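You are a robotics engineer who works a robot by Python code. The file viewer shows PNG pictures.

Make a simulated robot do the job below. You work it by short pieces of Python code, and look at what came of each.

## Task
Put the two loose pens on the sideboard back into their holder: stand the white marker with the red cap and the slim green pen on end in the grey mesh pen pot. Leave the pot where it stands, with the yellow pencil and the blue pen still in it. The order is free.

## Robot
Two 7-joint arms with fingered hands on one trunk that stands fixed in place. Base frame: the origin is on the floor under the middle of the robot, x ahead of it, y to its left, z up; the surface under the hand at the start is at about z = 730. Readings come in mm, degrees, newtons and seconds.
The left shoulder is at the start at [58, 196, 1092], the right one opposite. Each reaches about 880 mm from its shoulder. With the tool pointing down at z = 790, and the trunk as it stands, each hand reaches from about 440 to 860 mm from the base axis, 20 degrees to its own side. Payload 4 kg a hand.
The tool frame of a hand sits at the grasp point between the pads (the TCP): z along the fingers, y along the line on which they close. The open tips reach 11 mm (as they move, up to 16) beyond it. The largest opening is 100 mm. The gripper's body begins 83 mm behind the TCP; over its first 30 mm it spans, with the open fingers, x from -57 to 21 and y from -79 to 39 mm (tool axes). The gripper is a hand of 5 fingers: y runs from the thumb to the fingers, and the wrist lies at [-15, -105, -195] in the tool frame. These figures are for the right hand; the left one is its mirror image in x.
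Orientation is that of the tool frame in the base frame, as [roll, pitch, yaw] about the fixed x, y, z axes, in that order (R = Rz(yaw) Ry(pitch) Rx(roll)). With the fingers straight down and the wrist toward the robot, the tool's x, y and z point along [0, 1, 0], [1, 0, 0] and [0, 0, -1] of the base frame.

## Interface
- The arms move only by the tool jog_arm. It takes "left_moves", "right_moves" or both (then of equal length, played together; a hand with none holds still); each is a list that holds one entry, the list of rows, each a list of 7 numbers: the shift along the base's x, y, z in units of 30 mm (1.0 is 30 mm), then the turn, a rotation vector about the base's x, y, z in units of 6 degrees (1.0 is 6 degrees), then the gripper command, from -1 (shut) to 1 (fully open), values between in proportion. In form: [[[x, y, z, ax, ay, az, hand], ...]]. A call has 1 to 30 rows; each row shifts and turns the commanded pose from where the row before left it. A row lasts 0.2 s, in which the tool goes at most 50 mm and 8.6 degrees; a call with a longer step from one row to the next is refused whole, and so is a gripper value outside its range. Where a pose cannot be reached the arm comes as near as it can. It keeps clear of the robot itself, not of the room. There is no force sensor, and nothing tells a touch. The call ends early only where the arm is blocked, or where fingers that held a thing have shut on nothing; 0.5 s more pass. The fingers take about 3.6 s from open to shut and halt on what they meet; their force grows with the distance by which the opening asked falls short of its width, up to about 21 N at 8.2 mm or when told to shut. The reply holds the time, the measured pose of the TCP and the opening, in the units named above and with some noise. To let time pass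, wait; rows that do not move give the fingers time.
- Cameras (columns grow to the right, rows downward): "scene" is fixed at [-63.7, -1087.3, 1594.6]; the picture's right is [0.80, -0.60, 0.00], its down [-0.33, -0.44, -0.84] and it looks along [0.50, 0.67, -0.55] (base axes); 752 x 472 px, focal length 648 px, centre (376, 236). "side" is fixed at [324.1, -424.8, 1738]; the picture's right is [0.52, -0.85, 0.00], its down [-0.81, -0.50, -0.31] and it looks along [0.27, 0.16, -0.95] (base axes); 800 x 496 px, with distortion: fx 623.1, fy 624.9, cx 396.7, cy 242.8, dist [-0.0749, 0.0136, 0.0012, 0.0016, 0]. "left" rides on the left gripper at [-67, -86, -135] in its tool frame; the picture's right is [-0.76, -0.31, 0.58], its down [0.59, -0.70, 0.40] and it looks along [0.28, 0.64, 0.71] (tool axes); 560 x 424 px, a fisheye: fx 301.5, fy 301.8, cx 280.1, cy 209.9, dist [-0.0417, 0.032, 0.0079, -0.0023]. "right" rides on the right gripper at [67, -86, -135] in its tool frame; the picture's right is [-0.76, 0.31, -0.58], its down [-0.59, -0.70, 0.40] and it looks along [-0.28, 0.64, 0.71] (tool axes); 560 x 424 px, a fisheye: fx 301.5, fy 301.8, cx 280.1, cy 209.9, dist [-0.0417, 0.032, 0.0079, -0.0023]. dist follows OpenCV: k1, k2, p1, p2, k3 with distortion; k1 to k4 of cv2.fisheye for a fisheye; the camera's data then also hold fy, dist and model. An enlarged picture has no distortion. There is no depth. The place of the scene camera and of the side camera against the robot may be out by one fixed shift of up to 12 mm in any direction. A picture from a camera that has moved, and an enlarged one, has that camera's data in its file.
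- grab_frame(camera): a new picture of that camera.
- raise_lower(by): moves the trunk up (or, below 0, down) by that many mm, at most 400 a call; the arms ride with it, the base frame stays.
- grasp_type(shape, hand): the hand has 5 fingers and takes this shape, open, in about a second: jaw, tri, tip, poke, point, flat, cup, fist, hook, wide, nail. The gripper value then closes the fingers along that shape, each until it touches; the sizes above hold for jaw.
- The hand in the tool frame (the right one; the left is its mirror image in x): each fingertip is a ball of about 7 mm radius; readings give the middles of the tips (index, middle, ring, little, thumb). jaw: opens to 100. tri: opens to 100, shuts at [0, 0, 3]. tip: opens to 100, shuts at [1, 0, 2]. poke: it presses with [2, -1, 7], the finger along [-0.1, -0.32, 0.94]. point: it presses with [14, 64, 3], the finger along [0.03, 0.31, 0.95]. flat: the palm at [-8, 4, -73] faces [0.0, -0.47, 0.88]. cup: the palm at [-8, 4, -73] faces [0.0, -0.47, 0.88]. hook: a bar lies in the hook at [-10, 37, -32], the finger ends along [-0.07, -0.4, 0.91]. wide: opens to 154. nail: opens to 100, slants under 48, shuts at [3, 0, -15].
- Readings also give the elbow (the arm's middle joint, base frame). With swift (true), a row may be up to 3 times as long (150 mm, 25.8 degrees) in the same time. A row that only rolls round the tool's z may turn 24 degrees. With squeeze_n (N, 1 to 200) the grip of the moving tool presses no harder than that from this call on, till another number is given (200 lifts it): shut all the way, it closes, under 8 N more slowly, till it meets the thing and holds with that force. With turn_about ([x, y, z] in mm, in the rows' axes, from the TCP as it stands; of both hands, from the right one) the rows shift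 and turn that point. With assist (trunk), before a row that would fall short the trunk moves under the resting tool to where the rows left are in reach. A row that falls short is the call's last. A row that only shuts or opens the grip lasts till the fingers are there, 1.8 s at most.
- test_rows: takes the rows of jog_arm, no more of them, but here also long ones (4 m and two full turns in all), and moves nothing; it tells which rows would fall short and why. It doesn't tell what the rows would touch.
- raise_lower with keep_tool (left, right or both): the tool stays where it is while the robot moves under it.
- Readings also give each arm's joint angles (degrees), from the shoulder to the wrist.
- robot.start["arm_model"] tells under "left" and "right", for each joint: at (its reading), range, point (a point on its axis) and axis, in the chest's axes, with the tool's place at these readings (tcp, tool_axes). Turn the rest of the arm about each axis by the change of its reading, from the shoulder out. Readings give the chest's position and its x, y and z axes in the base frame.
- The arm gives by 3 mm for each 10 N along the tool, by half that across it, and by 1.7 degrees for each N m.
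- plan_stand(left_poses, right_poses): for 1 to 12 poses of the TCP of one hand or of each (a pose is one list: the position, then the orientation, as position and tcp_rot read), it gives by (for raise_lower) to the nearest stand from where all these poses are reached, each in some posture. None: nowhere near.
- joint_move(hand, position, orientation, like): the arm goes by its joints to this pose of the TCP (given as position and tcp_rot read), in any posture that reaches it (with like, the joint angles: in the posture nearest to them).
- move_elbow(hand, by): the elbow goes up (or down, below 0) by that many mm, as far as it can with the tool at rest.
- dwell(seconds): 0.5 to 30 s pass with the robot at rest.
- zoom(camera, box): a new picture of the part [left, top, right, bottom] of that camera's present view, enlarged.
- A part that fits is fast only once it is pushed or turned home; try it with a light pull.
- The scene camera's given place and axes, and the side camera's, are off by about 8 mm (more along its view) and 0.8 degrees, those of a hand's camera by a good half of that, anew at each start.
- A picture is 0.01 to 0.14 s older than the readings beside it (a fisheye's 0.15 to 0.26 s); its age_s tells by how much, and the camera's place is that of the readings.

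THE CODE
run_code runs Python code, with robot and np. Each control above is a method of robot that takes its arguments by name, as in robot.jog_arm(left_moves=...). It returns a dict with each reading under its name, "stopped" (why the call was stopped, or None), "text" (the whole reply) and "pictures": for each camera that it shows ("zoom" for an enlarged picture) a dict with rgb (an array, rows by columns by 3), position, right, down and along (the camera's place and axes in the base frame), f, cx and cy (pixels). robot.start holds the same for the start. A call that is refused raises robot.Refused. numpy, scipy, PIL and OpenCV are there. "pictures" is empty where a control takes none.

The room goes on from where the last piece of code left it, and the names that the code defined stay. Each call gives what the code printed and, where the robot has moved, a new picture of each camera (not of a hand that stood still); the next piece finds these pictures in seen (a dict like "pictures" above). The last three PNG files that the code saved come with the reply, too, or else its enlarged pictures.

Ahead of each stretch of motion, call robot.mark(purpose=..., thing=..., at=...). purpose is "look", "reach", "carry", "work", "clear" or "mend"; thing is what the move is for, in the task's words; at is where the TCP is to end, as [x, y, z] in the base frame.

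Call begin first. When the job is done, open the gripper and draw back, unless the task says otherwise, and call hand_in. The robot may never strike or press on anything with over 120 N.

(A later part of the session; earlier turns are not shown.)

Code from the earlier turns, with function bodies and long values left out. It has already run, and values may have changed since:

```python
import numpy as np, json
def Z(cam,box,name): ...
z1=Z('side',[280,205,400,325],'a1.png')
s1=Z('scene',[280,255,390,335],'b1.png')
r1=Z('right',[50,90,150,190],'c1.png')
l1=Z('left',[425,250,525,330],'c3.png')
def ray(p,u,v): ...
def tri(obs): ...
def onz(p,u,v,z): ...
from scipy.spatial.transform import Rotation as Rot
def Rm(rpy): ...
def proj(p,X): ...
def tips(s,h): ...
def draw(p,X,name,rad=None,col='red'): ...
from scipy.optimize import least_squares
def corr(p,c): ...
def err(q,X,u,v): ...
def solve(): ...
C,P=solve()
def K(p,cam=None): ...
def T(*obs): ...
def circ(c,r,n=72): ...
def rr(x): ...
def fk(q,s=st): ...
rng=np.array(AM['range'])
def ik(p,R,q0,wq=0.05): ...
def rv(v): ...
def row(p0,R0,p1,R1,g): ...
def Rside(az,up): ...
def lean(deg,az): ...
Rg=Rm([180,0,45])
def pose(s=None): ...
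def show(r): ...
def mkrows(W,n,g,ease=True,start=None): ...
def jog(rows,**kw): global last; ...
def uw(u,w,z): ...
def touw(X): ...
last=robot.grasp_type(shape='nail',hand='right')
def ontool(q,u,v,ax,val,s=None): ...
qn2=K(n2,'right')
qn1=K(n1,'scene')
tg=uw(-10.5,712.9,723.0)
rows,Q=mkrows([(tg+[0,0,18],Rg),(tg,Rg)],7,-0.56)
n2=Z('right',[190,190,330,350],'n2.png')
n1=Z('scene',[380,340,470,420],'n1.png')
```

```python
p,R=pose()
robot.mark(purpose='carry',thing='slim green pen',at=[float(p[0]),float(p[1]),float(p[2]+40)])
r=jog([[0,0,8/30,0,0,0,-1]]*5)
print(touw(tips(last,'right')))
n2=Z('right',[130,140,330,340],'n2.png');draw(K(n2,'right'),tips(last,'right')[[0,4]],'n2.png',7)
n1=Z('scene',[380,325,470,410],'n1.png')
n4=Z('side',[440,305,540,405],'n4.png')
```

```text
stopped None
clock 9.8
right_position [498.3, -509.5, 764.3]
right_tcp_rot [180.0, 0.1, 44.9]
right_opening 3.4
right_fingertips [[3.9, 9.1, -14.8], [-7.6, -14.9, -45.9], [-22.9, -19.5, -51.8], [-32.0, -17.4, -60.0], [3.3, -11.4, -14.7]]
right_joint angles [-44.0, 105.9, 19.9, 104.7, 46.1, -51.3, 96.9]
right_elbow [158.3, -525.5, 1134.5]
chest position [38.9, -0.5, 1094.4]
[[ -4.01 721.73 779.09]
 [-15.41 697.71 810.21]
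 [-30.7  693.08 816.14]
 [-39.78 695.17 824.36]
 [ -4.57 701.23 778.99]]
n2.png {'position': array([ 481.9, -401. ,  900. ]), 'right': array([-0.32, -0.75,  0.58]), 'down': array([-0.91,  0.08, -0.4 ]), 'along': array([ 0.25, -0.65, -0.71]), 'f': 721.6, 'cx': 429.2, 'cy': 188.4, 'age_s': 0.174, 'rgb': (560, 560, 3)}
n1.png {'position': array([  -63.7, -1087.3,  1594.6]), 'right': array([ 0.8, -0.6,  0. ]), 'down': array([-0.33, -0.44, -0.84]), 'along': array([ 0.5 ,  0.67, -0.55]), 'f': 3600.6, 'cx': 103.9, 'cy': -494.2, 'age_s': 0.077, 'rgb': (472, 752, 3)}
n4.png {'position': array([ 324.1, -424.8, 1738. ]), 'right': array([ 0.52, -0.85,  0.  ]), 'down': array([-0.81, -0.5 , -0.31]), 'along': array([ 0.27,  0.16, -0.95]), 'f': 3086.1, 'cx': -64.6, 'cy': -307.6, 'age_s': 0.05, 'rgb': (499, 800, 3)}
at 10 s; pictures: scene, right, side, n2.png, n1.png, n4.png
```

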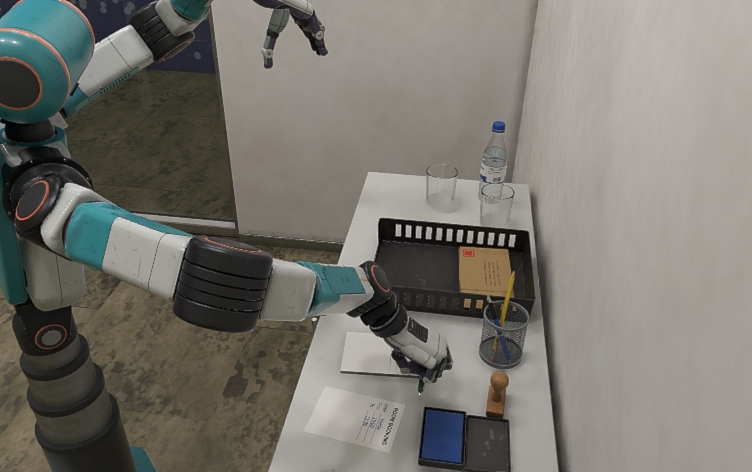

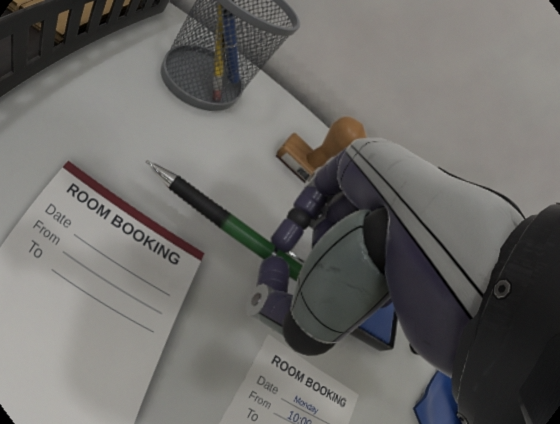

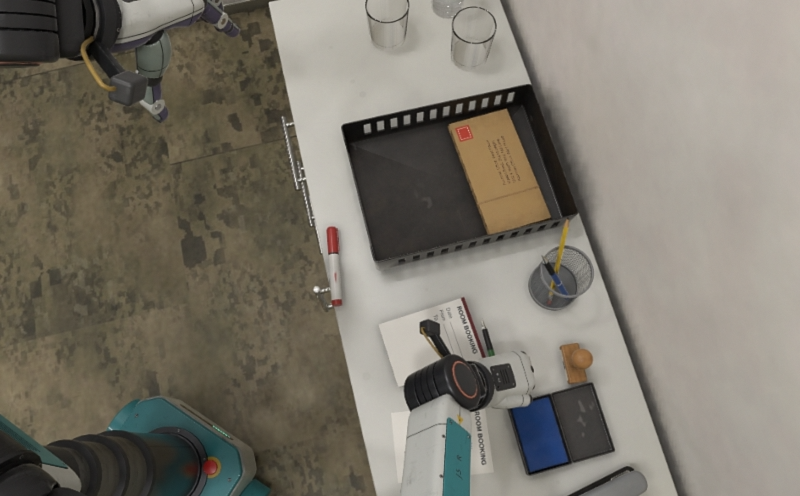

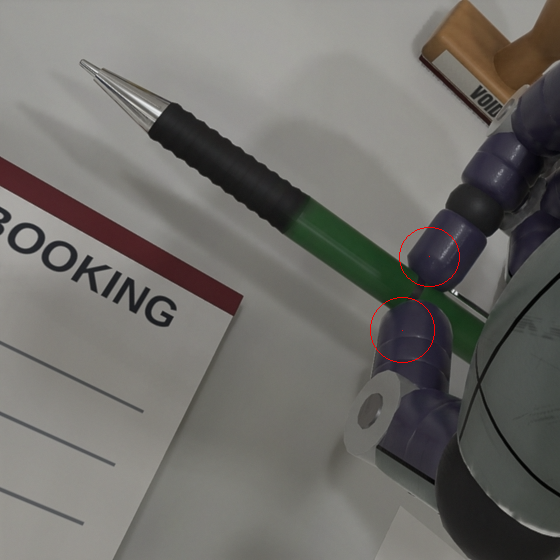

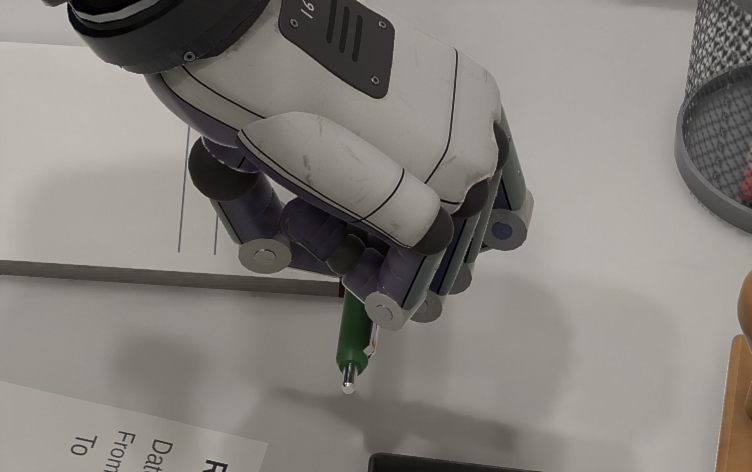

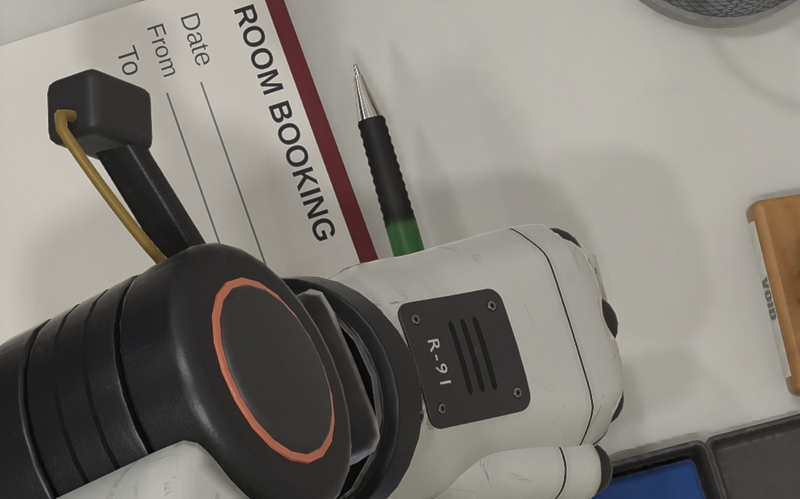

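```python
def totool(X,s=None):
    p,R=pose(s);return (np.array(X)-p)@R
a,e=tri([(K(n2,'right'),81,62),(K(n4,'side'),355,65)]);print(a,totool(a),e)
b,e=tri([(K(n2,'right'),297,214),(K(n4,'side'),403,223)]);print(b,totool(b),e)
o,d=ray(K(n1,'scene'),348,390);ts=np.linspace(1000,1250,2501);X=o+ts[:,None]*d
D=np.linalg.norm(X-a,axis=1);i=np.argmin(abs(D-141)+(ts>ts[np.argmin(D)])*999);print(totool(X[i]),D[i])
print('extrap',totool(a+(b-a)/np.linalg.norm(b-a)*141))
GT=totool(a);GE=totool(X[i])
POT=np.array([678.5,-523.6,0])
PENC=(P['eraser'],P['pencil_tip'],3.8);BLUE=(np.array([666.,-559,739]),P['blue_tip'],5)
def segd(X,a,b):
    X=np.atleast_2d(X);t=np.clip((X-a)@(b-a)/((b-a)@(b-a)),0,1);return np.linalg.norm(X-a-t[:,None]*(b-a),axis=1)
def clear(X,others):
    X=np.atleast_2d(X);r=np.hypot(X[:,0]-POT[0],X[:,1]-POT[1])
    dp=np.hypot(r-39.6,np.maximum(0,X[:,2]-825))-2.2
    return [dp]+[segd(X,a,b)-rr for a,b,rr in others]
for bx,by,ld,la in[(-16,-22,0,0),(-22,-20,10,90),(-20,18,0,0),(-10,24,10,180),(-5,24,12,200),(0,22,10,190),(10,-25,12,45),(10,-25,12,70),(15,-15,0,0),(25,5,12,230)]:
    B=POT+[bx,by,735];d=lean(ld,la)@[0,0,1.];X=B+np.linspace(8,170,80)[:,None]*d
    print((bx,by,ld,la),[round(float(c.min()-5),1) for c in clear(X,[PENC,BLUE])])
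for z in(740,770,800,825,850):
    print(z,[(a+(b-a)*(z-a[2])/(b[2]-a[2])-POT)[:2] for a,b,_ in(PENC,BLUE)])
n6=Z('right',[150,0,310,120],'n6.png')
n7=Z('side',[520,235,605,320],'n7.png')
draw(K(n6,'right'),np.r_[circ([*POT[:2],824.7],39.6,24),[PENC[0],BLUE[0]]],'n6.png')
```

```text
[ 558.65 -446.15  777.21] [ 87.45  -2.27 -13.06] [0.2, 0.2]
[ 522.49 -483.    777.16] [ 35.82  -1.7  -12.92] [0.1, 0.1]
[-53.55  -3.54 -12.43] 141.0018482562147
extrap [-53.54  -0.7  -12.68]
(-16, -22, 0, 0) [5.2, 11.0, -5.7]
(-22, -20, 10, 90) [3.6, 5.0, 0.7]
(-20, 18, 0, 0) [5.5, 8.2, 0.6]
(-10, 24, 10, 180) [-2.9, 11.9, 5.3]
(-5, 24, 12, 200) [3.5, 7.5, 0.7]
(0, 22, 10, 190) [7.6, 4.7, -5.6]
(10, -25, 12, 45) [6.1, 22.7, 14.4]
(10, -25, 12, 70) [6.7, 17.5, 13.3]
(15, -15, 0, 0) [11.2, 20.2, 16.2]
(25, 5, 12, 230) [8.2, 12.4, 18.2]
740 [array([-28.73,  -6.45]), array([-12.46, -34.68])]
770 [array([-11.31,   3.44]), array([-11.17, -12.96])]
800 [array([ 6.12, 13.34]), array([-9.89,  8.76])]
825 [array([20.64, 21.58]), array([-8.82, 26.85])]
850 [array([35.16, 29.82]), array([-7.75, 44.95])]
n6.png {'position': array([ 481.9, -401. ,  900. ]), 'right': array([-0.32, -0.75,  0.58]), 'down': array([-0.91,  0.08, -0.4 ]), 'along': array([ 0.25, -0.65, -0.71]), 'f': 805.1, 'cx': 462.0, 'cy': 776.7, 'age_s': 0.174, 'rgb': (560, 560, 3)}
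n7.png {'position': array([ 324.1, -424.8, 1738. ]), 'right': array([ 0.52, -0.85,  0.  ]), 'down': array([-0.81, -0.5 , -0.31]), 'along': array([ 0.27,  0.16, -0.95]), 'f': 3642.4, 'cx': -574.7, 'cy': 46.1, 'age_s': 0.05, 'rgb': (499, 800, 3)}
at 10 s; pictures: n7.png, n6.png
```

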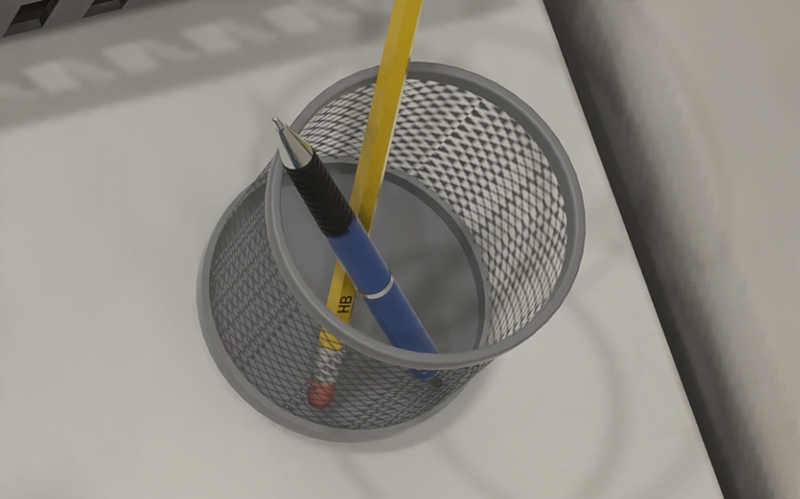

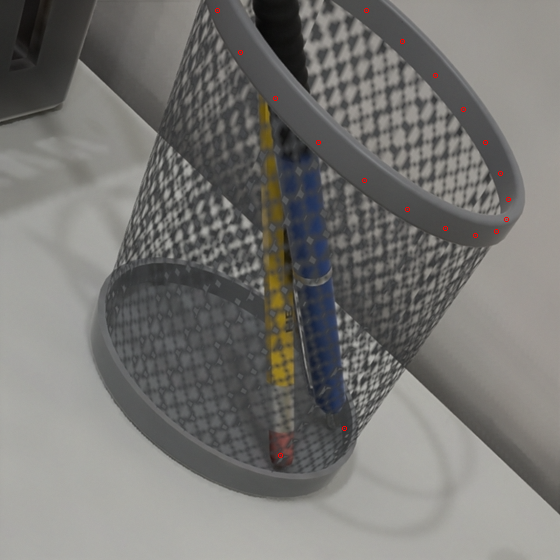

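```python
def chain(L,step=6):
    out=[]
    for a,b in zip(L,L[1:]):
        a=np.array(a,float);b=np.array(b,float);n=max(2,int(np.linalg.norm(b[:3]-a[:3])/step)+1)
        out+=list(a+np.linspace(0,1,n)[:,None]*(b-a))
    return out
HN=np.array(chain([(4,9,-15,7.5),(4,22,-24,7.5),(5,40,-37,9),(8,28,-76,11)])+chain([(3,18,-14,7.5),(4,30,-25,7.5),(5,45,-40,9)])+[(5,40,-37,12),(5,45,-40,12)]
 +chain([(3,-11,-15,8.5),(3,-41,-16,9),(3,-47,-46,12),(6,-35,-75,17),(6,-28,-95,17)])+[(3,-35,-16,13),(3,-41,-16,13)]
 +chain([(8,24,-80,15),(7,-10,-100,17),(2,-45,-122,22)])+chain([(-43,14,-78,14),(-42,-15,-100,16),(-32,-45,-122,22)])+chain([(-17,24,-76,15),(-17,-45,-122,24)])
 +chain([(-10,28,-72,11),(-10,30,-29,12),(-9,6,-28,8),(-8,-13,-36,8)])+chain([(-27,24,-72,11),(-27,21,-31,12),(-25,-2,-33,8),(-23,-18,-43,8)])+chain([(-43,16,-75,10),(-42,9,-42,11),(-38,-5,-44,8),(-33,-17,-50,7)])
 +chain([(20,-85,-150,12),(68,-95,-150,12)])+[(69,-96,-152,24),(64,-86,-140,14),(-15,-65,-142,42),(-15,-105,-195,52)],float)
KNOB=np.array([578.6,-608.8,792.5])
def envclear(X,rad,others):
    c=clear(X,others);U=touw(X)
    c.append(np.linalg.norm(X-KNOB,axis=1)-18-6)
    c.append(940-U[:,1])
    c.append(np.hypot(np.hypot(np.maximum(0,200-U[:,0]),np.maximum(0,563-U[:,1])),np.maximum(0,U[:,2]-796)))
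    c.append(U[:,2]-731)
    return np.array(c)-rad
def place(x,up,tipT):
    bx,by,h,lx,ly,az=x
    R=lean(np.hypot(lx,ly),np.degrees(np.arctan2(ly,lx)))@Rside(az,up)
    B=POT+[bx,by,734+h];return B-R@tipT,R
def gcl(x):
    p,R=place(x,False,GT)
    ch=envclear(p+HN[:,:3]@R.T,HN[:,3],[PENC,BLUE]).min(1)
    s=np.linspace(0,141,48);X=p+(GT+s[:,None]*(GE-GT)/141)@R.T
    cp=(np.array(clear(X,[PENC,BLUE]))-np.minimum(5,1+s/4)).min(1)
    return ch,cp
from scipy.optimize import minimize
rs=np.random.RandomState(0)
for la in(0,45,90,135,180,210,240,270,300):
    best=None
    for k in range(8):
        def full(y): return [y[0],y[1],y[2],y[3]*np.cos(np.radians(la)),y[3]*np.sin(np.radians(la)),y[4]]
        y0=[rs.uniform(0,20),rs.uniform(-25,10),50,10,rs.uniform(-50,-10)]
        S=minimize(lambda y:y[2],y0,method='SLSQP',bounds=[(-30,30),(-30,30),(1,80),(6,32),(-75,0)],constraints={'type':'ineq','fun':lambda y:np.r_[gcl(full(y))[0]-5,gcl(full(y))[1]-4,30-np.hypot(y[0],y[1])]})
        if S.success and(best is None or S.fun<best.fun):best=S
    if best is not None: print(la,best.x,*gcl(full(best.x)))
```

```text
0 [ -4.9  -24.07  34.09  18.13 -17.44] [12.37  5.    5.   20.8  29.03 70.97 80.6 ] [ 4.   22.69  4.25]
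45 [  8.82 -27.67  47.17   6.   -21.8 ] [18.91 12.59  5.   14.27 38.63 77.28 59.25] [ 4.   29.92 21.2 ]
90 [  2.97  -6.47  41.31  14.27 -50.13] [14.19  5.    5.   89.66 89.35 43.57 26.72] [25.31  4.    4.  ]
135 [-23.58  -7.99  25.78   6.    -0.  ] [ 6.28 41.74 15.37 15.96 71.67 94.35 19.79] [4. 4. 4.]
180 [-20.24   9.51  26.85   6.   -22.07] [ 5.   36.84  5.   48.37 91.82 72.72  7.06] [4.   4.   4.18]
210 [ -1.79 -23.39  26.98   6.   -12.08] [ 5.   31.72  5.   12.17 45.38 91.52  6.98] [ 4.   20.97  4.  ]
240 [  0.1  -20.21  24.92   7.2   -8.98] [ 5.   30.48  5.72  5.   39.56 92.73  5.  ] [ 4.   19.19  4.  ]
270 [  1.14 -14.4   25.87  11.33 -31.86] [ 5.   12.65  5.   38.77 48.75 78.95 21.72] [ 4.   15.89  4.  ]
300 [ -0.01 -14.48  25.38  12.03 -26.1 ] [ 5.    9.75  5.   28.42 40.39 76.08 35.57] [ 4.   15.91  4.  ]
at 10 s; pictures: none, as the robot has not moved
```

```python
for la in(320,335,350):
    def full(y): return [y[0],y[1],y[2],y[3]*np.cos(np.radians(la)),y[3]*np.sin(np.radians(la)),y[4]]
    S=minimize(lambda y:y[2],[-2,-20,35,12,-25],method='SLSQP',bounds=[(-30,30),(-30,-18),(1,80),(10,32),(-75,0)],constraints={'type':'ineq','fun':lambda y:np.r_[gcl(full(y))[0]-[5,7,7,20,20,20,15],gcl(full(y))[1]-5]})
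    print(la,S.success,S.x,*gcl(full(S.x)))
    if la==335: xg=full(S.x)
pf,Rf=place(xg,False,GT);ax=Rf@(GE-GT)/141;print(pf,Rot.from_matrix(Rf).as_euler('xyz',degrees=True),ax)
tipf=pf+Rf@GT
tiph=POT+[10,-19,838];ph=tiph-Rf@GT
p,R=pose();rvv=Rot.from_matrix(Rf@R.T).as_rotvec();print(np.degrees(rvv),np.degrees(np.linalg.norm(rvv)))
def Rt(t): return Rot.from_rotvec(t*rvv).as_matrix()@R
W=[(p+[8,0,60],Rt(0.08)),(np.array([580,-520,915.]),Rt(0.55)),(ph+[-12,0,20],Rt(0.96)),(ph,Rf)]
rows,Q=mkrows(W,22,-1)
q=last['right_joint angles']
for a,A in Q:
    s=np.linspace(0,141,24);X=a+(GT+s[:,None]*(GE-GT)/141)@A.T
    q,e=ik(a,A,q)
    print(a.round(),envclear(a+HN[:,:3]@A.T,HN[:,3],[PENC,BLUE]).min(1).round(),envclear(X,5,[PENC,BLUE]).min().round(),q.round())
print(robot.test_rows(right_moves=[rows+[[float(x) for x in row(ph,Rf,pf,Rf,-1)]]])['text'])
```

```text
320 True [ -0.55 -18.    32.4   11.07 -24.6 ] [13.17 10.62  7.   24.74 37.88 77.25 50.46] [ 5.   18.84  5.  ]
335 True [ -0.9  -18.87  33.68  12.78 -21.63] [14.53  8.95  7.   20.   34.05 75.72 60.14] [ 5.   19.54  5.  ]
350 True [ -2.45 -20.9   36.11  15.5  -19.16] [16.86  7.43  7.   20.   30.95 74.18 73.53] [ 5.   20.96  5.  ]
[ 707.83 -553.21  850.1 ] [176.63  77.22 155.  ] [ 0.2  -0.1   0.97]
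[-87.05 -18.6   92.97] 128.718023339505
max step 27.40004044061525 6.51571295571367
[ 498. -510.  764.] [ 92. 117. 119.  49. 170. 159.  36.] 41.0 [-44. 106.  20. 104.  47. -51.  97.]
[ 500. -510.  778.] [ 90. 123. 119.  53. 170. 166.  49.] 54.0 [-41. 105.  20. 106.  46. -53.  94.]
[ 503. -510.  805.] [ 88. 134. 120.  66. 170. 181.  75.] 78.0 [-36. 103.  19. 108.  45. -56.  89.]
[ 508. -510.  830.] [ 91. 142. 118.  82. 170. 189.  97.] 99.0 [-31. 101.  18. 110.  42. -58.  83.]
[ 514. -510.  846.] [ 95. 145. 115.  93. 170. 189. 110.] 105.0 [-29. 101.  17. 112.  39. -59.  79.]
[ 521. -510.  860.] [101. 147. 113. 104. 170. 189. 121.] 108.0 [-27. 100.  17. 113.  35. -58.  75.]
[ 527. -511.  871.] [106. 148. 113. 111. 170. 190. 131.] 110.0 [-25.  99.  16. 114.  32. -57.  71.]
[ 535. -512.  882.] [107. 148. 112. 118. 169. 190. 139.] 110.0 [-23.  98.  15. 114.  28. -56.  67.]
[ 543. -514.  890.] [107. 147. 112. 123. 168. 190. 145.] 109.0 [-22.  97.  15. 114.  24. -53.  63.]
[ 551. -515.  898.] [108. 145. 112. 125. 164. 189. 151.] 107.0 [-21.  96.  14. 114.  20. -50.  59.]
[ 560. -517.  904.] [108. 142. 110. 122. 160. 188. 156.] 103.0 [-21.  96.  13. 113.  16. -47.  56.]
[ 569. -518.  910.] [107. 139. 107. 119. 155. 186. 161.] 99.0 [-21.  95.  13. 112.  12. -43.  53.]
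[ 580. -520.  915.] [107. 134. 103. 115. 150. 184. 165.] 93.0 [-22.  96.  13. 110.   8. -38.  52.]
[ 591. -523.  919.] [106. 129.  99. 112. 143. 182. 169.] 84.0 [-24.  97.  14. 108.   2. -33.  53.]
[ 605. -527.  924.] [103. 122.  95. 109. 134. 179. 173.] 73.0 [-28.  98.  17. 104.  -5. -27.  55.]
[ 620. -532.  928.] [ 99. 113.  92. 107. 123. 177. 168.] 59.0 [-34.  99.  21. 100. -14. -22.  60.]
[ 637. -538.  932.] [ 96. 104.  90. 108. 111. 174. 164.] 46.0 [-43. 100.  30.  95. -27. -17.  67.]
[ 654. -543.  935.] [ 95.  94.  90. 112.  94. 170. 160.] 35.0 [-55. 101.  42.  90. -48. -11.  82.]
[ 671. -548.  938.] [ 96.  84.  87. 119.  75. 166. 157.] 30.0 [-55. 105.  39.  83. -86. -13. 118.]
[ 688. -552.  940.] [ 98.  75.  85. 108.  57. 161. 154.] 34.0 [ -52.  111.   29.   77. -103.  -21.  136.]
[ 704. -553.  940.] [100.  66.  84.  91.  41. 154. 152.] 37.0 [ -54.  117.   25.   69. -110.  -29.  144.]
[ 714. -553.  931.] [ 92.  52.  74.  73.  31. 141. 142.] 26.0 [ -59.  120.   24.   64. -112.  -34.  146.]
[ 719. -553.  920.] [ 82.  41.  63.  60.  26. 129. 130.] 15.0 [ -62.  121.   25.   60. -112.  -38.  146.]
right hand would fall short: row 23 (row 23: joint 1 at its end (1 is at the shoulder); short by 18.0 mm and 0.0 degrees; another posture of the arm reaches the last pose; with assist the robot looks for a place from which the rows are in reach)
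right fingertips at the last pose, as now bent (base frame): [[695.0, -541.0, 848.0], [661.0, -554.0, 866.0], [656.0, -557.0, 882.0], [651.0, -553.0, 893.0], [688.0, -560.0, 849.0]]
at 10 s; pictures: scene, side
```

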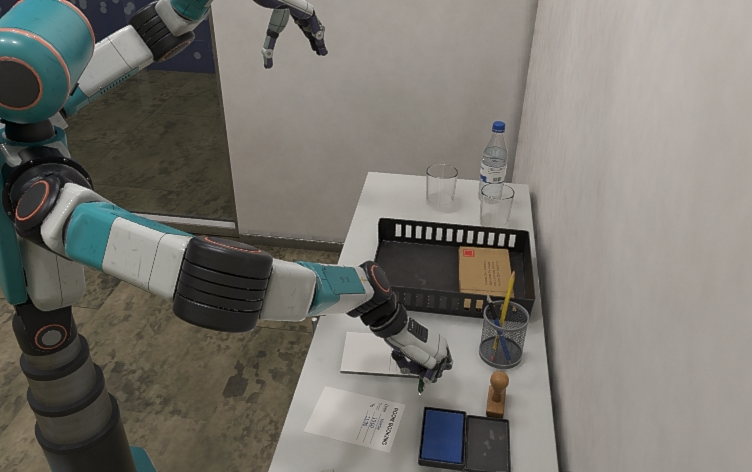

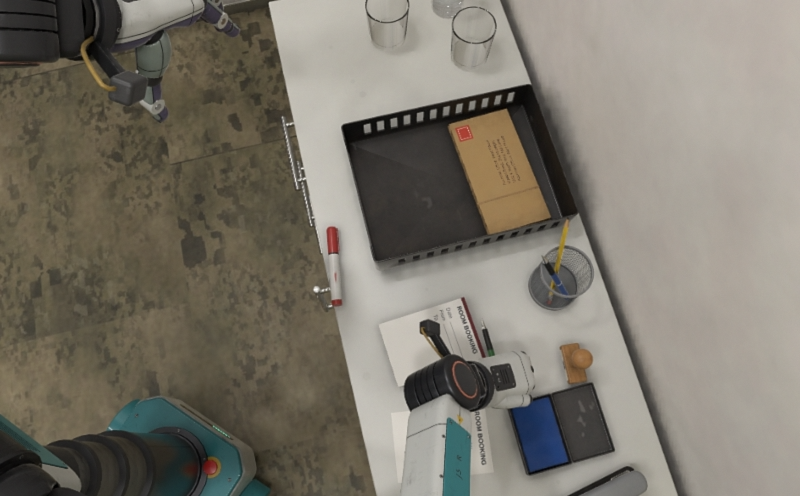

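```python
def gplan(xg,mid=(580,-520,915),tm=0.55,extra=None):
    pf,Rf=place(xg,False,GT);tiph=POT+[10,-17,838];ph=tiph-Rf@GT
    p,R=pose();rvv=Rot.from_matrix(Rf@R.T).as_rotvec()
    Rt=lambda t:Rot.from_rotvec(t*rvv).as_matrix()@R
    Rmid=Rt(tm) if extra is None else rv(extra)@Rt(tm)
    W=[(p+[8,0,60],Rt(0.08)),(np.array(mid,float),Rmid),(ph+[-12,0,20],Rt(0.96)),(ph,Rf)]
    rows,Q=mkrows(W,22,-1);r2,Q2=mkrows([(pf,Rf)],7,-1,start=(ph,Rf))
    return rows,r2,Q,Q2
def fx(bx,by,h,l,la,az):return [bx,by,h,l*np.cos(np.radians(la)),l*np.sin(np.radians(la)),az]
for x in(xg,fx(-.5,-18,32,11,320,-25),fx(0,-18,36,11,320,-32)):
    for ex in(None,[0,0,20],[0,0,-20]):
        rows,r2,Q,Q2=gplan(x,extra=ex)
        print(np.array(x),ex,robot.test_rows(right_moves=[rows+r2])['text'].split('\n')[0])
```

```text
max step 27.40004044061525 6.51571295571367
max step 14.23746823614065 0.0
[ -0.9  -18.87  33.68  11.58  -5.4  -21.63] None right hand would fall short: row 27, 28, 29 (row 27: joint 1 at its end (1 is at the shoulder); short by 4.0 mm and 0.0 degrees; another posture of the arm reaches the last pose; with assist the robot looks for a place from which the rows are in reach)
max step 28.495898999193454 7.045223585654847
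max step 14.23746823614065 0.0
[ -0.9  -18.87  33.68  11.58  -5.4  -21.63] [0, 0, 20] right hand would fall short: row 27, 28, 29 (row 27: joint 1 at its end (1 is at the shoulder); short by 3.0 mm and 0.0 degrees; another posture of the arm reaches the last pose; with assist the robot looks for a place from which the rows are in reach)
max step 27.415679757261817 6.933550667564946
max step 14.23746823614065 0.0
[ -0.9  -18.87  33.68  11.58  -5.4  -21.63] [0, 0, -20] right hand would fall short: row 27, 28, 29 (row 27: joint 1 at its end (1 is at the shoulder); short by 4.0 mm and 0.0 degrees; another posture of the arm reaches the last pose; with assist the robot looks for a place from which the rows are in reach)
max step 26.870389077627753 6.409339693027226
max step 14.553693689232373 0.0
[ -0.5  -18.    32.     8.43  -7.07 -25.  ] None right hand would fall short: row 28, 29 (row 28: joint 1 at its end (1 is at the shoulder); short by 11.0 mm and 0.0 degrees; another posture of the arm reaches the last pose; with assist the robot looks for a place from which the rows are in reach)
max step 28.033745197008304 6.974869342664724
max step 14.553693689232373 0.0
[ -0.5  -18.    32.     8.43  -7.07 -25.  ] [0, 0, 20] right hand would fall short: row 28, 29 (row 28: joint 1 at its end (1 is at the shoulder); short by 11.0 mm and 0.0 degrees; another posture of the arm reaches the last pose; with assist the robot looks for a place from which the rows are in reach)
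max step 26.97620422825129 6.848584282209705
max step 14.553693689232373 0.0
[ -0.5  -18.    32.     8.43  -7.07 -25.  ] [0, 0, -20] right hand would fall short: row 28, 29 (row 28: joint 1 at its end (1 is at the shoulder); short by 10.0 mm and 0.0 degrees; another posture of the arm reaches the last pose; with assist the robot looks for a place from which the rows are in reach)
max step 26.103275915832686 6.256352913966625
max step 13.747727084867542 0.0
[  0.   -18.    36.     8.43  -7.07 -32.  ] None every row is in reach
max step 27.338460600924254 6.809821492036838
max step 13.747727084867542 0.0
[  0.   -18.    36.     8.43  -7.07 -32.  ] [0, 0, 20] every row is in reach
max step 27.0615344120988 6.697066670916449
max step 13.747727084867542 0.0
[  0.   -18.    36.     8.43  -7.07 -32.  ] [0, 0, -20] every row is in reach
at 10 s; pictures: scene, side
```

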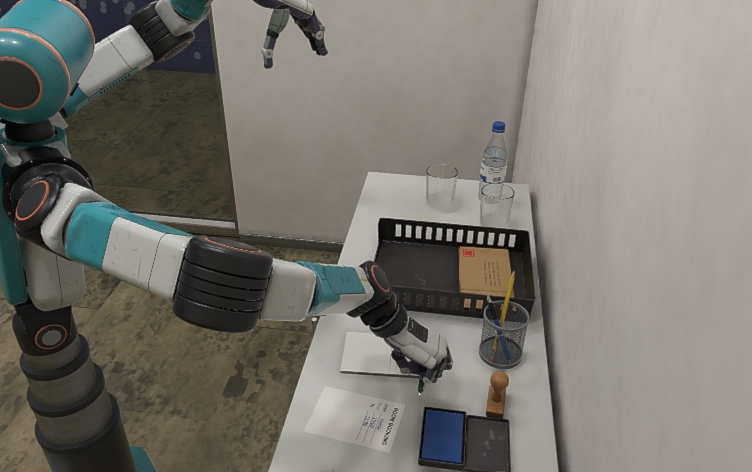

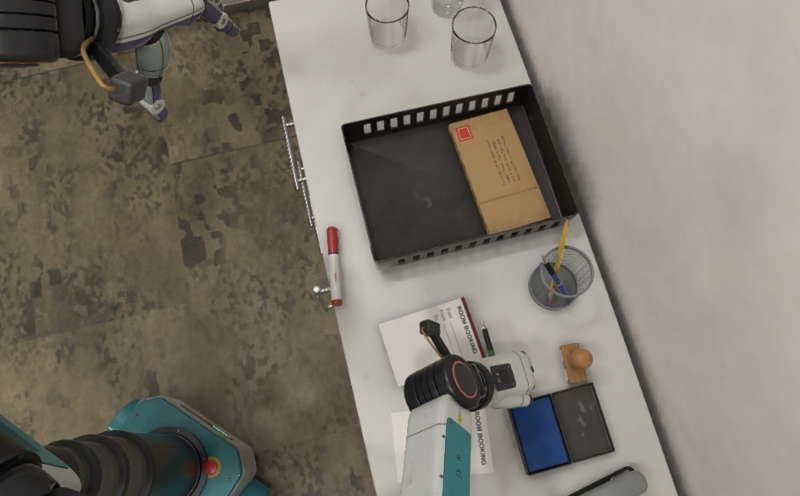

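```python
MB=np.array([465.2,-232.85,739.7]);MC=np.array([574.1,-151.5,740.2]);md=(MC-MB)/np.linalg.norm(MC-MB);mn=np.array([md[1],-md[0],0])
for o in([(z1,389,97),(s1,452,117),(r1,322,178),(l1,91,193)],[(z1,396,190),(s1,418,184),(r1,320,249),(l1,175,222)]):
    X,e=T(*o);print((X-MC)@md,(X-MC)@mn,X[2]-MC[2],e)
myaw=np.degrees(np.arctan2(md[1],md[0]))
def Rmark(a): return Rm([180,0,myaw])@rv([0,-a,0])
print(Rmark(40).T@[0,0,-1])
rows,r2,Q,Q2=gplan(xg)
pm=MC-30*md;Rk=Rmark(40)
_,Q3=mkrows([(Q2[-1][0]+[-40,10,40],Q2[-1][1]),(pm+[0,-40,120],Rk),(pm,Rk)],24,0,start=Q2[-1])
Rp=lean(10,170)@Rside(-10,True)@rv([0,-40,0]);print(Rp@Rk.T@md)
_,Q4=mkrows([(pm+[0,0,80],Rk),(POT+[5,-5,950],Rp),(POT+[5,-5,845],Rp)],24,0,start=Q3[-1])
p,R=pose()
for ez in(1135,1080,1030,980,940):
    q0=np.array(last['right_joint angles'])
    def f(q):
        a,B,J=fk(q);return np.r_[a-p,200*Rot.from_matrix(B@R.T).as_rotvec(),0.5*(J[3][2]-ez),0.01*(q-q0)]
    q=least_squares(f,q0,bounds=(rng[:,0],rng[:,1])).x;print('elbow',ez,q.round())
    for nm,QQ in(('carry',Q),('down',Q2),('to marker',Q3),('marker in',Q4)):
        mx=0;me=0
        for a,A in QQ:
            qn,e=ik(a,A,q);mx=max(mx,abs(qn-q).max());me=max(me,e);q=qn
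        print('  ',nm,q.round(),'maxstep',round(mx),'err',round(me,1),fk(q)[2][3].round())
```

```text
-4.582568498498057 9.84031165326127 2.244785578863116 [0.0, 0.2, 0.2, 0.2]
-44.40101248238028 10.031167771815115 0.8200035212504417 [0.3, 0.1, 0.3, 0.2]
[ 0.64 -0.    0.77]
max step 27.40004044061525 6.51571295571367
max step 14.23746823614065 0.0
max step 47.085298510364645 10.696442091213928
[-0.17  0.03  0.98]
max step 41.86491979312518 9.570180129925983
elbow 1135 [-44. 106.  20. 104.  47. -51.  97.]
   carry [ -62.  121.   25.   61. -112.  -37.  146.] maxstep 37 err 0.4 [ 246. -483. 1132.]
   down [-66. 134.  -0.  61. -80. -53. 136.] maxstep 13 err 9.6 [ 296. -443. 1130.]
   to marker [-66. 147.  49. 104.  77. -82. 109.] maxstep 16 err 114.3 [ 352. -364. 1158.]
   marker in [-66. 123.  44.  83.  36. -58. 172.] maxstep 6 err 114.3 [ 261. -472. 1129.]
elbow 1080 [-66.  99.  49. 105.  44. -57.  89.]
   carry [ -65.  119.   32.   61. -118.  -35.  148.] maxstep 47 err 0.8 [ 238. -489. 1122.]
   down [-66. 134.  -0.  61. -80. -53. 136.] maxstep 13 err 9.6 [ 296. -443. 1130.]
   to marker [-66. 147.  49. 104.  77. -82. 109.] maxstep 16 err 114.3 [ 352. -364. 1158.]
   marker in [-66. 123.  44.  83.  36. -58. 172.] maxstep 6 err 114.3 [ 261. -472. 1129.]
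elbow 1030 [-66.  97.  49. 106.  43. -57.  89.]
   carry [ -65.  119.   32.   61. -118.  -35.  148.] maxstep 47 err 0.8 [ 238. -489. 1122.]
   down [-66. 134.  -0.  61. -80. -53. 136.] maxstep 13 err 9.6 [ 296. -443. 1130.]
   to marker [-66. 147.  49. 104.  77. -82. 109.] maxstep 16 err 114.3 [ 352. -364. 1158.]
   marker in [-66. 123.  44.  83.  36. -58. 172.] maxstep 6 err 114.3 [ 261. -472. 1129.]
elbow 980 [-66.  96.  49. 106.  42. -56.  89.]
   carry [ -65.  119.   32.   61. -118.  -35.  148.] maxstep 47 err 0.8 [ 238. -489. 1122.]
   down [-66. 134.  -0.  61. -80. -53. 136.] maxstep 13 err 9.6 [ 296. -443. 1130.]
   to marker [-66. 147.  49. 104.  77. -82. 109.] maxstep 16 err 114.3 [ 352. -364. 1158.]
   marker in [-66. 123.  44.  83.  36. -58. 172.] maxstep 6 err 114.3 [ 261. -472. 1129.]
elbow 940 [ 12.  64.  -6. 104.  32. -78.  62.]
   carry [ 86.  69. -95.  61.  14.  25.  -7.] maxstep 33 err 0.5 [ 208. -505. 1059.]
   down [ 73.  66. -87.  56.  24.  28. -20.] maxstep 3 err 0.0 [ 211. -497. 1023.]
   to marker [  43.  -22.    0.   68.  107.  108. -149.] maxstep 95 err 13.5 [269. -70. 849.]
   marker in [ 47.  -3.  40.  83. 141.  45. -98.] maxstep 6 err 0.0 [ 295. -198.  840.]
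at 10 s; pictures: none, as the robot has not moved
```

```python
pf,Rf=place(xg,False,GT);tiph=POT+[10,-17,858];ph=tiph-Rf@GT
p,R=pose();pl=p+[0,0,96]
q=np.array(last['right_joint angles'])
for t in np.linspace(0,1,7): q,e=ik(p+(pl-p)*t,R,q)
ql=q;print(ql)
for like in([25,45,5,62,-48,45,-10],[45,50,-30,62,-20,40,-15],[30,25,30,62,-70,55,-20]):
    qh,e=ik(ph,Rf,like);print('hover',qh.round(),e,fk(qh)[2][3].round())
    for t in np.linspace(0,1,9):
        a,A,J=fk(ql+(qh-ql)*t);s=np.linspace(0,141,24);X=a+(GT+s[:,None]*(GE-GT)/141)@A.T
        print('  ',a.round(),envclear(a+HN[:,:3]@A.T,HN[:,3],[PENC,BLUE]).min(1).round(),envclear(X,5,[PENC,BLUE]).min().round())
    q=qh
    for t in np.linspace(0,1,7): q,e=ik(ph+(pf-ph)*t,Rf,q)
    print(' final',q.round(),e,fk(q)[2][[3,5]].round())
for like in([20,20,0,90,90,-60,0],[20,20,0,90,-90,60,0],[20,40,0,90,0,-60,60],[10,10,-20,100,-40,-60,90]):
  for a in(30,40):
    q,e=ik(pm,Rmark(a),like);print(a,q.round(),round(e,1),fk(q)[2][[3,5]].round().tolist())
q,e=ik(POT+[5,-5,845],Rp,q);print(q.round(),e,fk(q)[2][[3,5]].round().tolist())
```

```text
[-25.37  98.87  20.92 108.6   55.67 -65.46  80.12]
hover [ 47.  56. -17.  62. -68.  36.  40.] 0.14142799836322106 [ 208. -477.  958.]
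   [ 498. -509.  860.] [116. 167. 141. 101. 170. 207. 132.] 107.0
   [ 549. -572.  910.] [128. 178. 155. 110. 105. 235. 169.] 97.0
   [ 580. -621.  958.] [152. 203. 181. 123.  66. 269. 205.] 82.0
   [ 598. -651.  994.] [178. 225. 209. 148.  44. 294. 231.] 44.0
   [ 614. -661. 1012.] [190. 235. 223. 164.  34. 291. 237.] 24.0
   [ 634. -653. 1012.] [185. 221. 208. 157.  32. 282. 206.] 16.0
   [ 660. -628.  997.] [162. 175. 186. 123.  30. 260. 178.] 16.0
   [ 690. -592.  971.] [130. 116. 132.  95.  27. 205. 157.] 23.0
   [ 719. -551.  940.] [101.  57.  81.  78.  28. 147. 150.] 31.0
 final [ 39.  50. -10.  56. -62.  37.  25.] 0.008580298980845119 [[ 204. -455.  916.]
 [ 495. -582.  907.]]
hover [ 62.  67. -51.  62. -33.  26.  24.] 0.1399694837672248 [ 198. -502. 1014.]
   [ 498. -509.  860.] [116. 167. 141. 101. 170. 207. 132.] 107.0
   [ 534. -568.  888.] [120. 174. 153.  91. 114. 234. 151.] 89.0
   [ 560. -615.  912.] [137. 191. 173.  93.  75. 258. 165.] 95.0
   [ 582. -646.  929.] [146. 201. 186.  96.  51. 273. 175.] 58.0
   [ 605. -657.  939.] [147. 202. 190. 101.  35. 270. 180.] 31.0
   [ 631. -650.  943.] [138. 176. 177. 104.  28. 250. 178.] 15.0
   [ 661. -626.  943.] [120. 136. 144. 109.  31. 217. 156.] 11.0
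   [ 692. -591.  942.] [105.  92. 108.  88.  28. 180. 145.] 19.0
   [ 719. -551.  940.] [101.  57.  81.  78.  28. 147. 150.] 31.0
 final [ 48.  60. -40.  56. -25.  29.   8.] 0.008935098496467047 [[ 198. -485.  965.]
 [ 495. -582.  907.]]
hover [  47.   39.   14.   62. -100.   55.   43.] 0.1259269022638659 [ 247. -419.  908.]
   [ 498. -509.  860.] [116. 167. 141. 101. 170. 207. 132.] 107.0
   [ 565. -575.  941.] [143. 187. 160. 129.  97. 242. 196.] 117.0
   [ 592. -627. 1020.] [191. 227. 209. 174.  62. 298. 258.] 69.0
   [ 596. -659. 1074.] [240. 268. 260. 220.  49. 331. 296.] 41.0
   [ 599. -670. 1095.] [245. 288. 256. 219.  46. 330. 271.] 33.0
   [ 613. -664. 1083.] [218. 268. 238. 180.  39. 317. 234.] 30.0
   [ 642. -642. 1046.] [185. 223. 215. 138.  29. 296. 196.] 27.0
   [ 681. -604.  995.] [151. 140. 154. 101.  23. 229. 165.] 26.0
   [ 719. -551.  940.] [101.  57.  81.  78.  28. 147. 150.] 31.0
 final [ 41.  35.  19.  56. -94.  53.  29.] 0.006623852379219429 [[ 235. -401.  878.]
 [ 495. -582.  907.]]
30 [  40.  -11.  -14.   78.  -52. -115.   38.] 0.2 [[264.0, -124.0, 824.0], [555.0, -35.0, 916.0]]
40 [  43.  -14.  -11.   68.  -60. -115.   34.] 0.2 [[278.0, -105.0, 841.0], [578.0, -17.0, 899.0]]
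30 [  38.  -23.    2.   78.  -70. -103.   32.] 0.1 [[248.0, -63.0, 836.0], [555.0, -35.0, 916.0]]
40 [  43.  -23.    3.   68.  -75. -106.   31.] 0.1 [[267.0, -63.0, 851.0], [578.0, -17.0, 899.0]]
30 [  40.  -11.  -14.   78.  -52. -115.   38.] 0.1 [[264.0, -124.0, 824.0], [555.0, -35.0, 916.0]]
40 [  43.  -14.  -11.   68.  -60. -115.   34.] 0.1 [[278.0, -105.0, 841.0], [578.0, -17.0, 899.0]]
30 [  40.  -11.  -14.   78.  -52. -115.   38.] 0.1 [[264.0, -124.0, 824.0], [555.0, -35.0, 916.0]]
40 [  43.  -14.  -11.   68.  -60. -115.   34.] 0.1 [[278.0, -105.0, 841.0], [578.0, -17.0, 899.0]]
[ 42.   3.  31.  83. -36. -51.  91.] 0.08969235096953954 [[275.0, -232.0, 826.0], [528.0, -394.0, 930.0]]
at 10 s; pictures: none, as the robot has not moved
```

```python
import io,contextlib
cand={}
for az in(-30,-36,-42):
  for la in(315,335,355):
    full=lambda y:fx(y[0],y[1],y[2],y[3],la,az)
    S=minimize(lambda y:y[2],[-2,-18,35,12],method='SLSQP',bounds=[(-30,30),(-30,-12),(1,80),(10,32)],constraints={'type':'ineq','fun':lambda y:np.r_[gcl(full(y))[0]-[5,6,6,20,20,20,15],gcl(full(y))[1]-4.5]})
    x=full(S.x);cand[az,la]=x;x2=list(x);x2[2]-=8
    with contextlib.redirect_stdout(io.StringIO()): rows,r2,Q,Q2=gplan(x2)
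    print(az,la,S.success,S.x,*gcl(x),robot.test_rows(right_moves=[rows+r2])['text'].split('\n')[0][:125])
```

```text
-30 315 True [ -1.   -17.67  32.36  11.51] [13.01  7.26  6.   35.51 41.31 75.62 51.38] [ 4.5  18.45  4.5 ] right hand would fall short: row 28, 29 (row 28: joint 1 at its end (1 is at the shoulder); short by 6.0 mm and 0.0 degrees; 
-30 335 True [ -3.67 -21.86  35.91  11.35] [17.6   7.17  6.   36.95 41.21 75.28 61.84] [ 4.5  21.42  4.5 ] every row is in reach
-30 355 True [-11.08 -26.41  39.25  12.16] [18.03 11.28  6.   43.1  45.01 77.18 71.14] [ 4.5  24.75  6.81] every row is in reach
-36 315 True [ -2.24 -19.08  36.67  11.18] [17.7   6.    6.   48.47 45.6  76.54 57.54] [ 4.5  19.46  4.5 ] every row is in reach
-36 335 True [ -8.87 -23.45  38.93  10.  ] [20.09  9.49  6.   52.03 49.6  77.87 62.89] [ 4.5 22.1  4.5] every row is in reach
-36 355 True [-10.47 -26.45  44.12  10.  ] [21.78 10.81  6.   54.08 51.04 78.53 70.36] [ 4.5  26.17  9.71] every row is in reach
-42 315 True [ -4.95 -19.96  40.75  11.49] [21.82  6.    6.   61.92 50.44 78.31 64.48] [ 4.5 19.9  4.5] every row is in reach
-42 335 True [-22.95 -18.96  39.81  19.34] [19.09  6.    6.   64.17 53.69 75.97 89.28] [ 4.5  19.24  7.48] every row is in reach
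-42 355 True [-10.65 -26.4   50.15  10.  ] [26.18  9.08  6.   66.94 55.22 79.95 76.38] [ 4.5  28.   13.19] every row is in reach
at 10 s; pictures: scene, side
```

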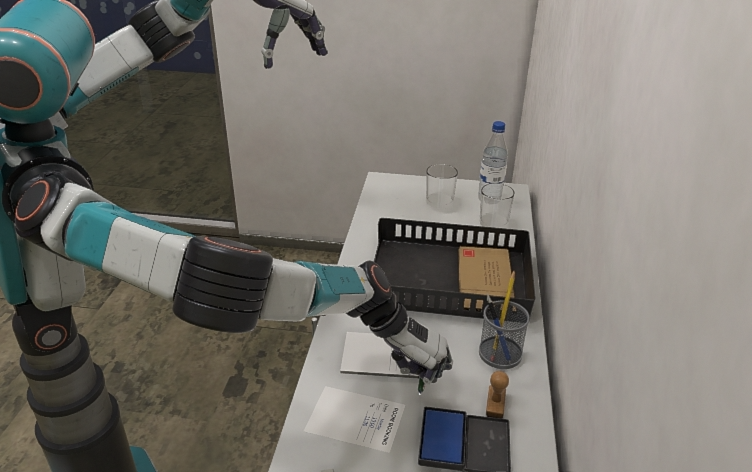

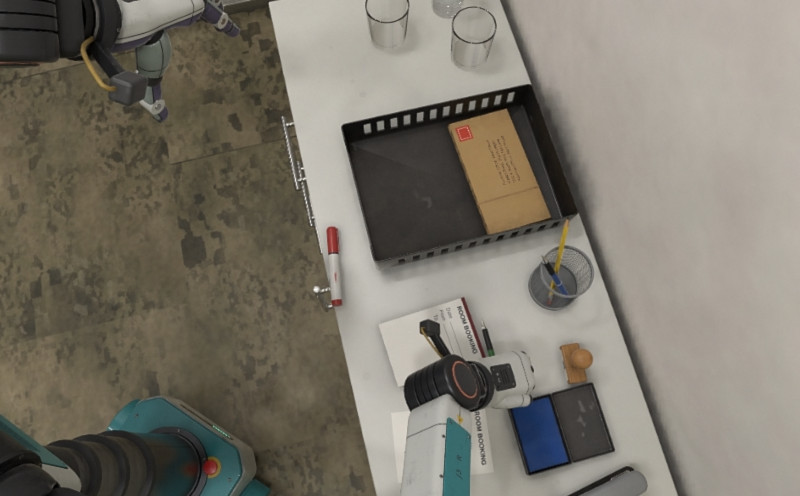

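```python
xg=fx(-2,-19.5,34,11.5,325,-32);print(gcl(xg))
pf,Rf=place(xg,False,GT);tiph=POT+[10,-15,840];ph=tiph-Rf@GT
p,R=pose();rvv=Rot.from_matrix(Rf@R.T).as_rotvec()
Rt=lambda t:Rot.from_rotvec(t*rvv).as_matrix()@R
rows,Q=mkrows([(p+[8,0,60],Rt(0.08)),(np.array([575,-518,910.]),Rt(0.58)),(ph+[-20,6,16],Rt(0.98)),(ph,Rf)],22,-1)
print(np.min([envclear(a+HN[:,:3]@A.T,HN[:,3],[PENC,BLUE]).min(1) for a,A in Q],0),np.min([envclear(a+(GT+np.linspace(0,1,24)[:,None]*(GE-GT))@A.T,5,[PENC,BLUE]).min(1) for a,A in Q],0))
t=robot.test_rows(right_moves=[rows])['text'];print(t)
if t.startswith('every'):
    robot.mark(purpose='carry',thing='slim green pen',at=[float(x) for x in pf])
    r=jog(rows);print(ph)
    n2=Z('right',[130,120,350,340],'n2.png')
    n1=Z('scene',[450,230,570,375],'n1.png')
    n4=Z('side',[510,205,650,335],'n4.png')
```

```text
(array([15.24,  4.88,  4.47, 39.82, 42.16, 73.86, 57.76]), array([ 4.48, 19.74,  4.23]))
max step 26.83384932441572 7.000395288005564
[ 83.46  38.03  61.36  48.86  36.86 128.27  36.29] [ 19.07  32.05  32.37 100.02  38.74  98.79  40.82]
every row is in reach
right fingertips at the last pose, as now bent (base frame): [[704.0, -540.0, 921.0], [669.0, -546.0, 938.0], [663.0, -547.0, 955.0], [659.0, -543.0, 965.0], [694.0, -557.0, 922.0]]
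stopped None
clock 15.6
right_position [711.6, -557.8, 922.4]
right_tcp_rot [175.3, 78.5, 143.6]
right_opening 3.1
right_fingertips [[4.5, 8.1, -16.3], [-7.7, -15.2, -46.8], [-23.4, -19.0, -52.8], [-32.7, -17.0, -60.5], [3.3, -11.4, -14.7]]
right_joint angles [-59.6, 118.0, 27.7, 70.3, -88.4, -27.4, 119.8]
right_elbow [228.5, -492.0, 1136.7]
chest position [38.2, -0.3, 1096.3]
[ 714.85 -553.44  923.12]
n2.png {'position': array([ 543.7, -553.3,  881.1]), 'right': array([-0.2 ,  0.47,  0.86]), 'down': array([ 0.06, -0.87,  0.49]), 'along': array([0.98, 0.14, 0.15]), 'f': 654.6, 'cx': 390.9, 'cy': 222.9, 'age_s': 0.163, 'rgb': (560, 560, 3)}
n1.png {'position': array([  -63.7, -1087.3,  1594.6]), 'right': array([ 0.8, -0.6,  0. ]), 'down': array([-0.33, -0.44, -0.84]), 'along': array([ 0.5 ,  0.67, -0.55]), 'f': 2110.7, 'cx': -60.2, 'cy': 19.5, 'age_s': 0.099, 'rgb': (472, 752, 3)}
n4.png {'position': array([ 324.1, -424.8, 1738. ]), 'right': array([ 0.52, -0.85,  0.  ]), 'down': array([-0.81, -0.5 , -0.31]), 'along': array([ 0.27,  0.16, -0.95]), 'f': 2370.0, 'cx': -303.3, 'cy': 145.5, 'age_s': 0.072, 'rgb': (499, 800, 3)}
at 16 s; pictures: scene, right, side, n2.png, n1.png, n4.png
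```

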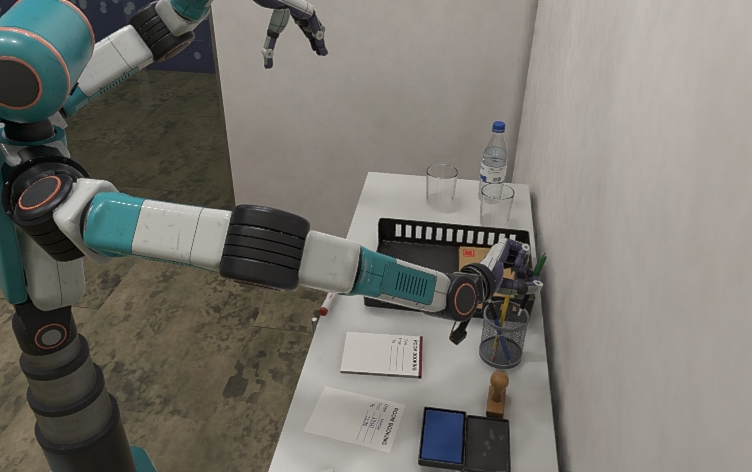

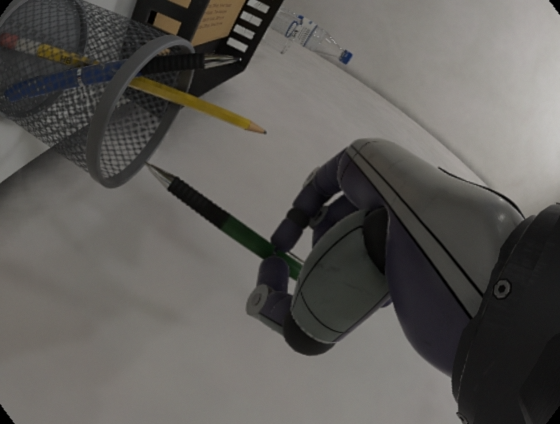

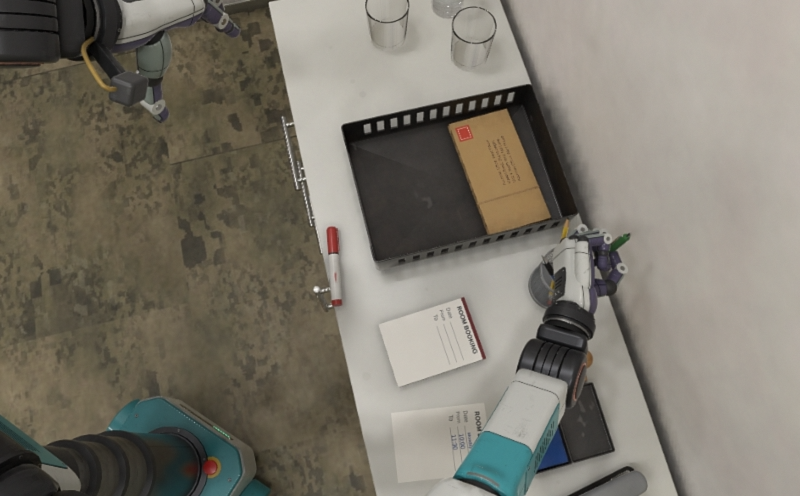

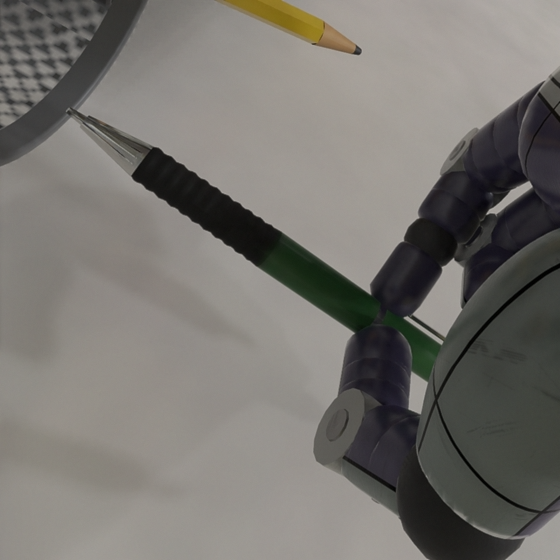

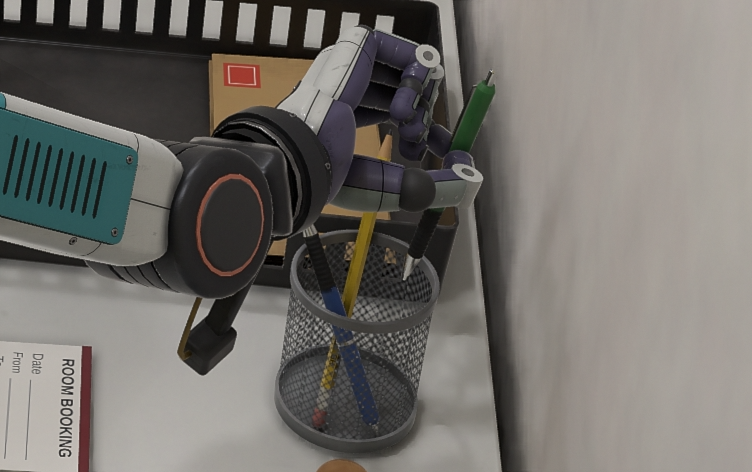

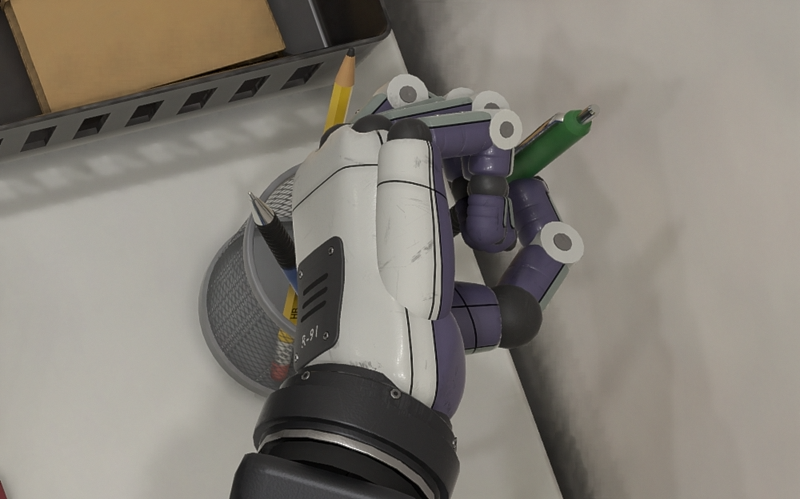

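```python
g=robot.grab_frame(camera='right');print(g['text']);print(g['pictures']['right']['position'],seen['right']['position'],last['pictures'].get('right',{}).get('position'))
a,e=tri([(K(n2,'right'),68,110),(K(n1,'scene'),404,281)]);print(a-POT,totool(a),e)
b,e=tri([(K(n4,'side'),594,109),(K(n1,'scene'),492,71)]);print(b-POT,totool(b),e,np.linalg.norm(a-b))
print(proj(K(n2,'right'),P['pencil_tip']))
print('thumb IP',totool(tri([(K(n4,'side'),562,242),(K(n1,'scene'),467,173)])[0]),'little PIP',totool(tri([(K(n4,'side'),506,129),(K(n1,'scene'),427,56)])[0]))
```

```text
taken
[ 543.7 -553.3  881.1] [ 543.7 -553.3  881.1] None
[  8.74 -19.3  834.24] [ 92.06  -1.61 -10.47] [1.4, 1.4]
[ 32.47 -34.79 973.75] [-50.29   0.   -10.42] [0.6, 0.6] 142.35317565121233
[[355.84  57.56]]
thumb IP [ -6.76 -32.15 -18.53] little PIP [-49.56   7.02 -44.52]
at 16 s; pictures: none, as the robot has not moved
```

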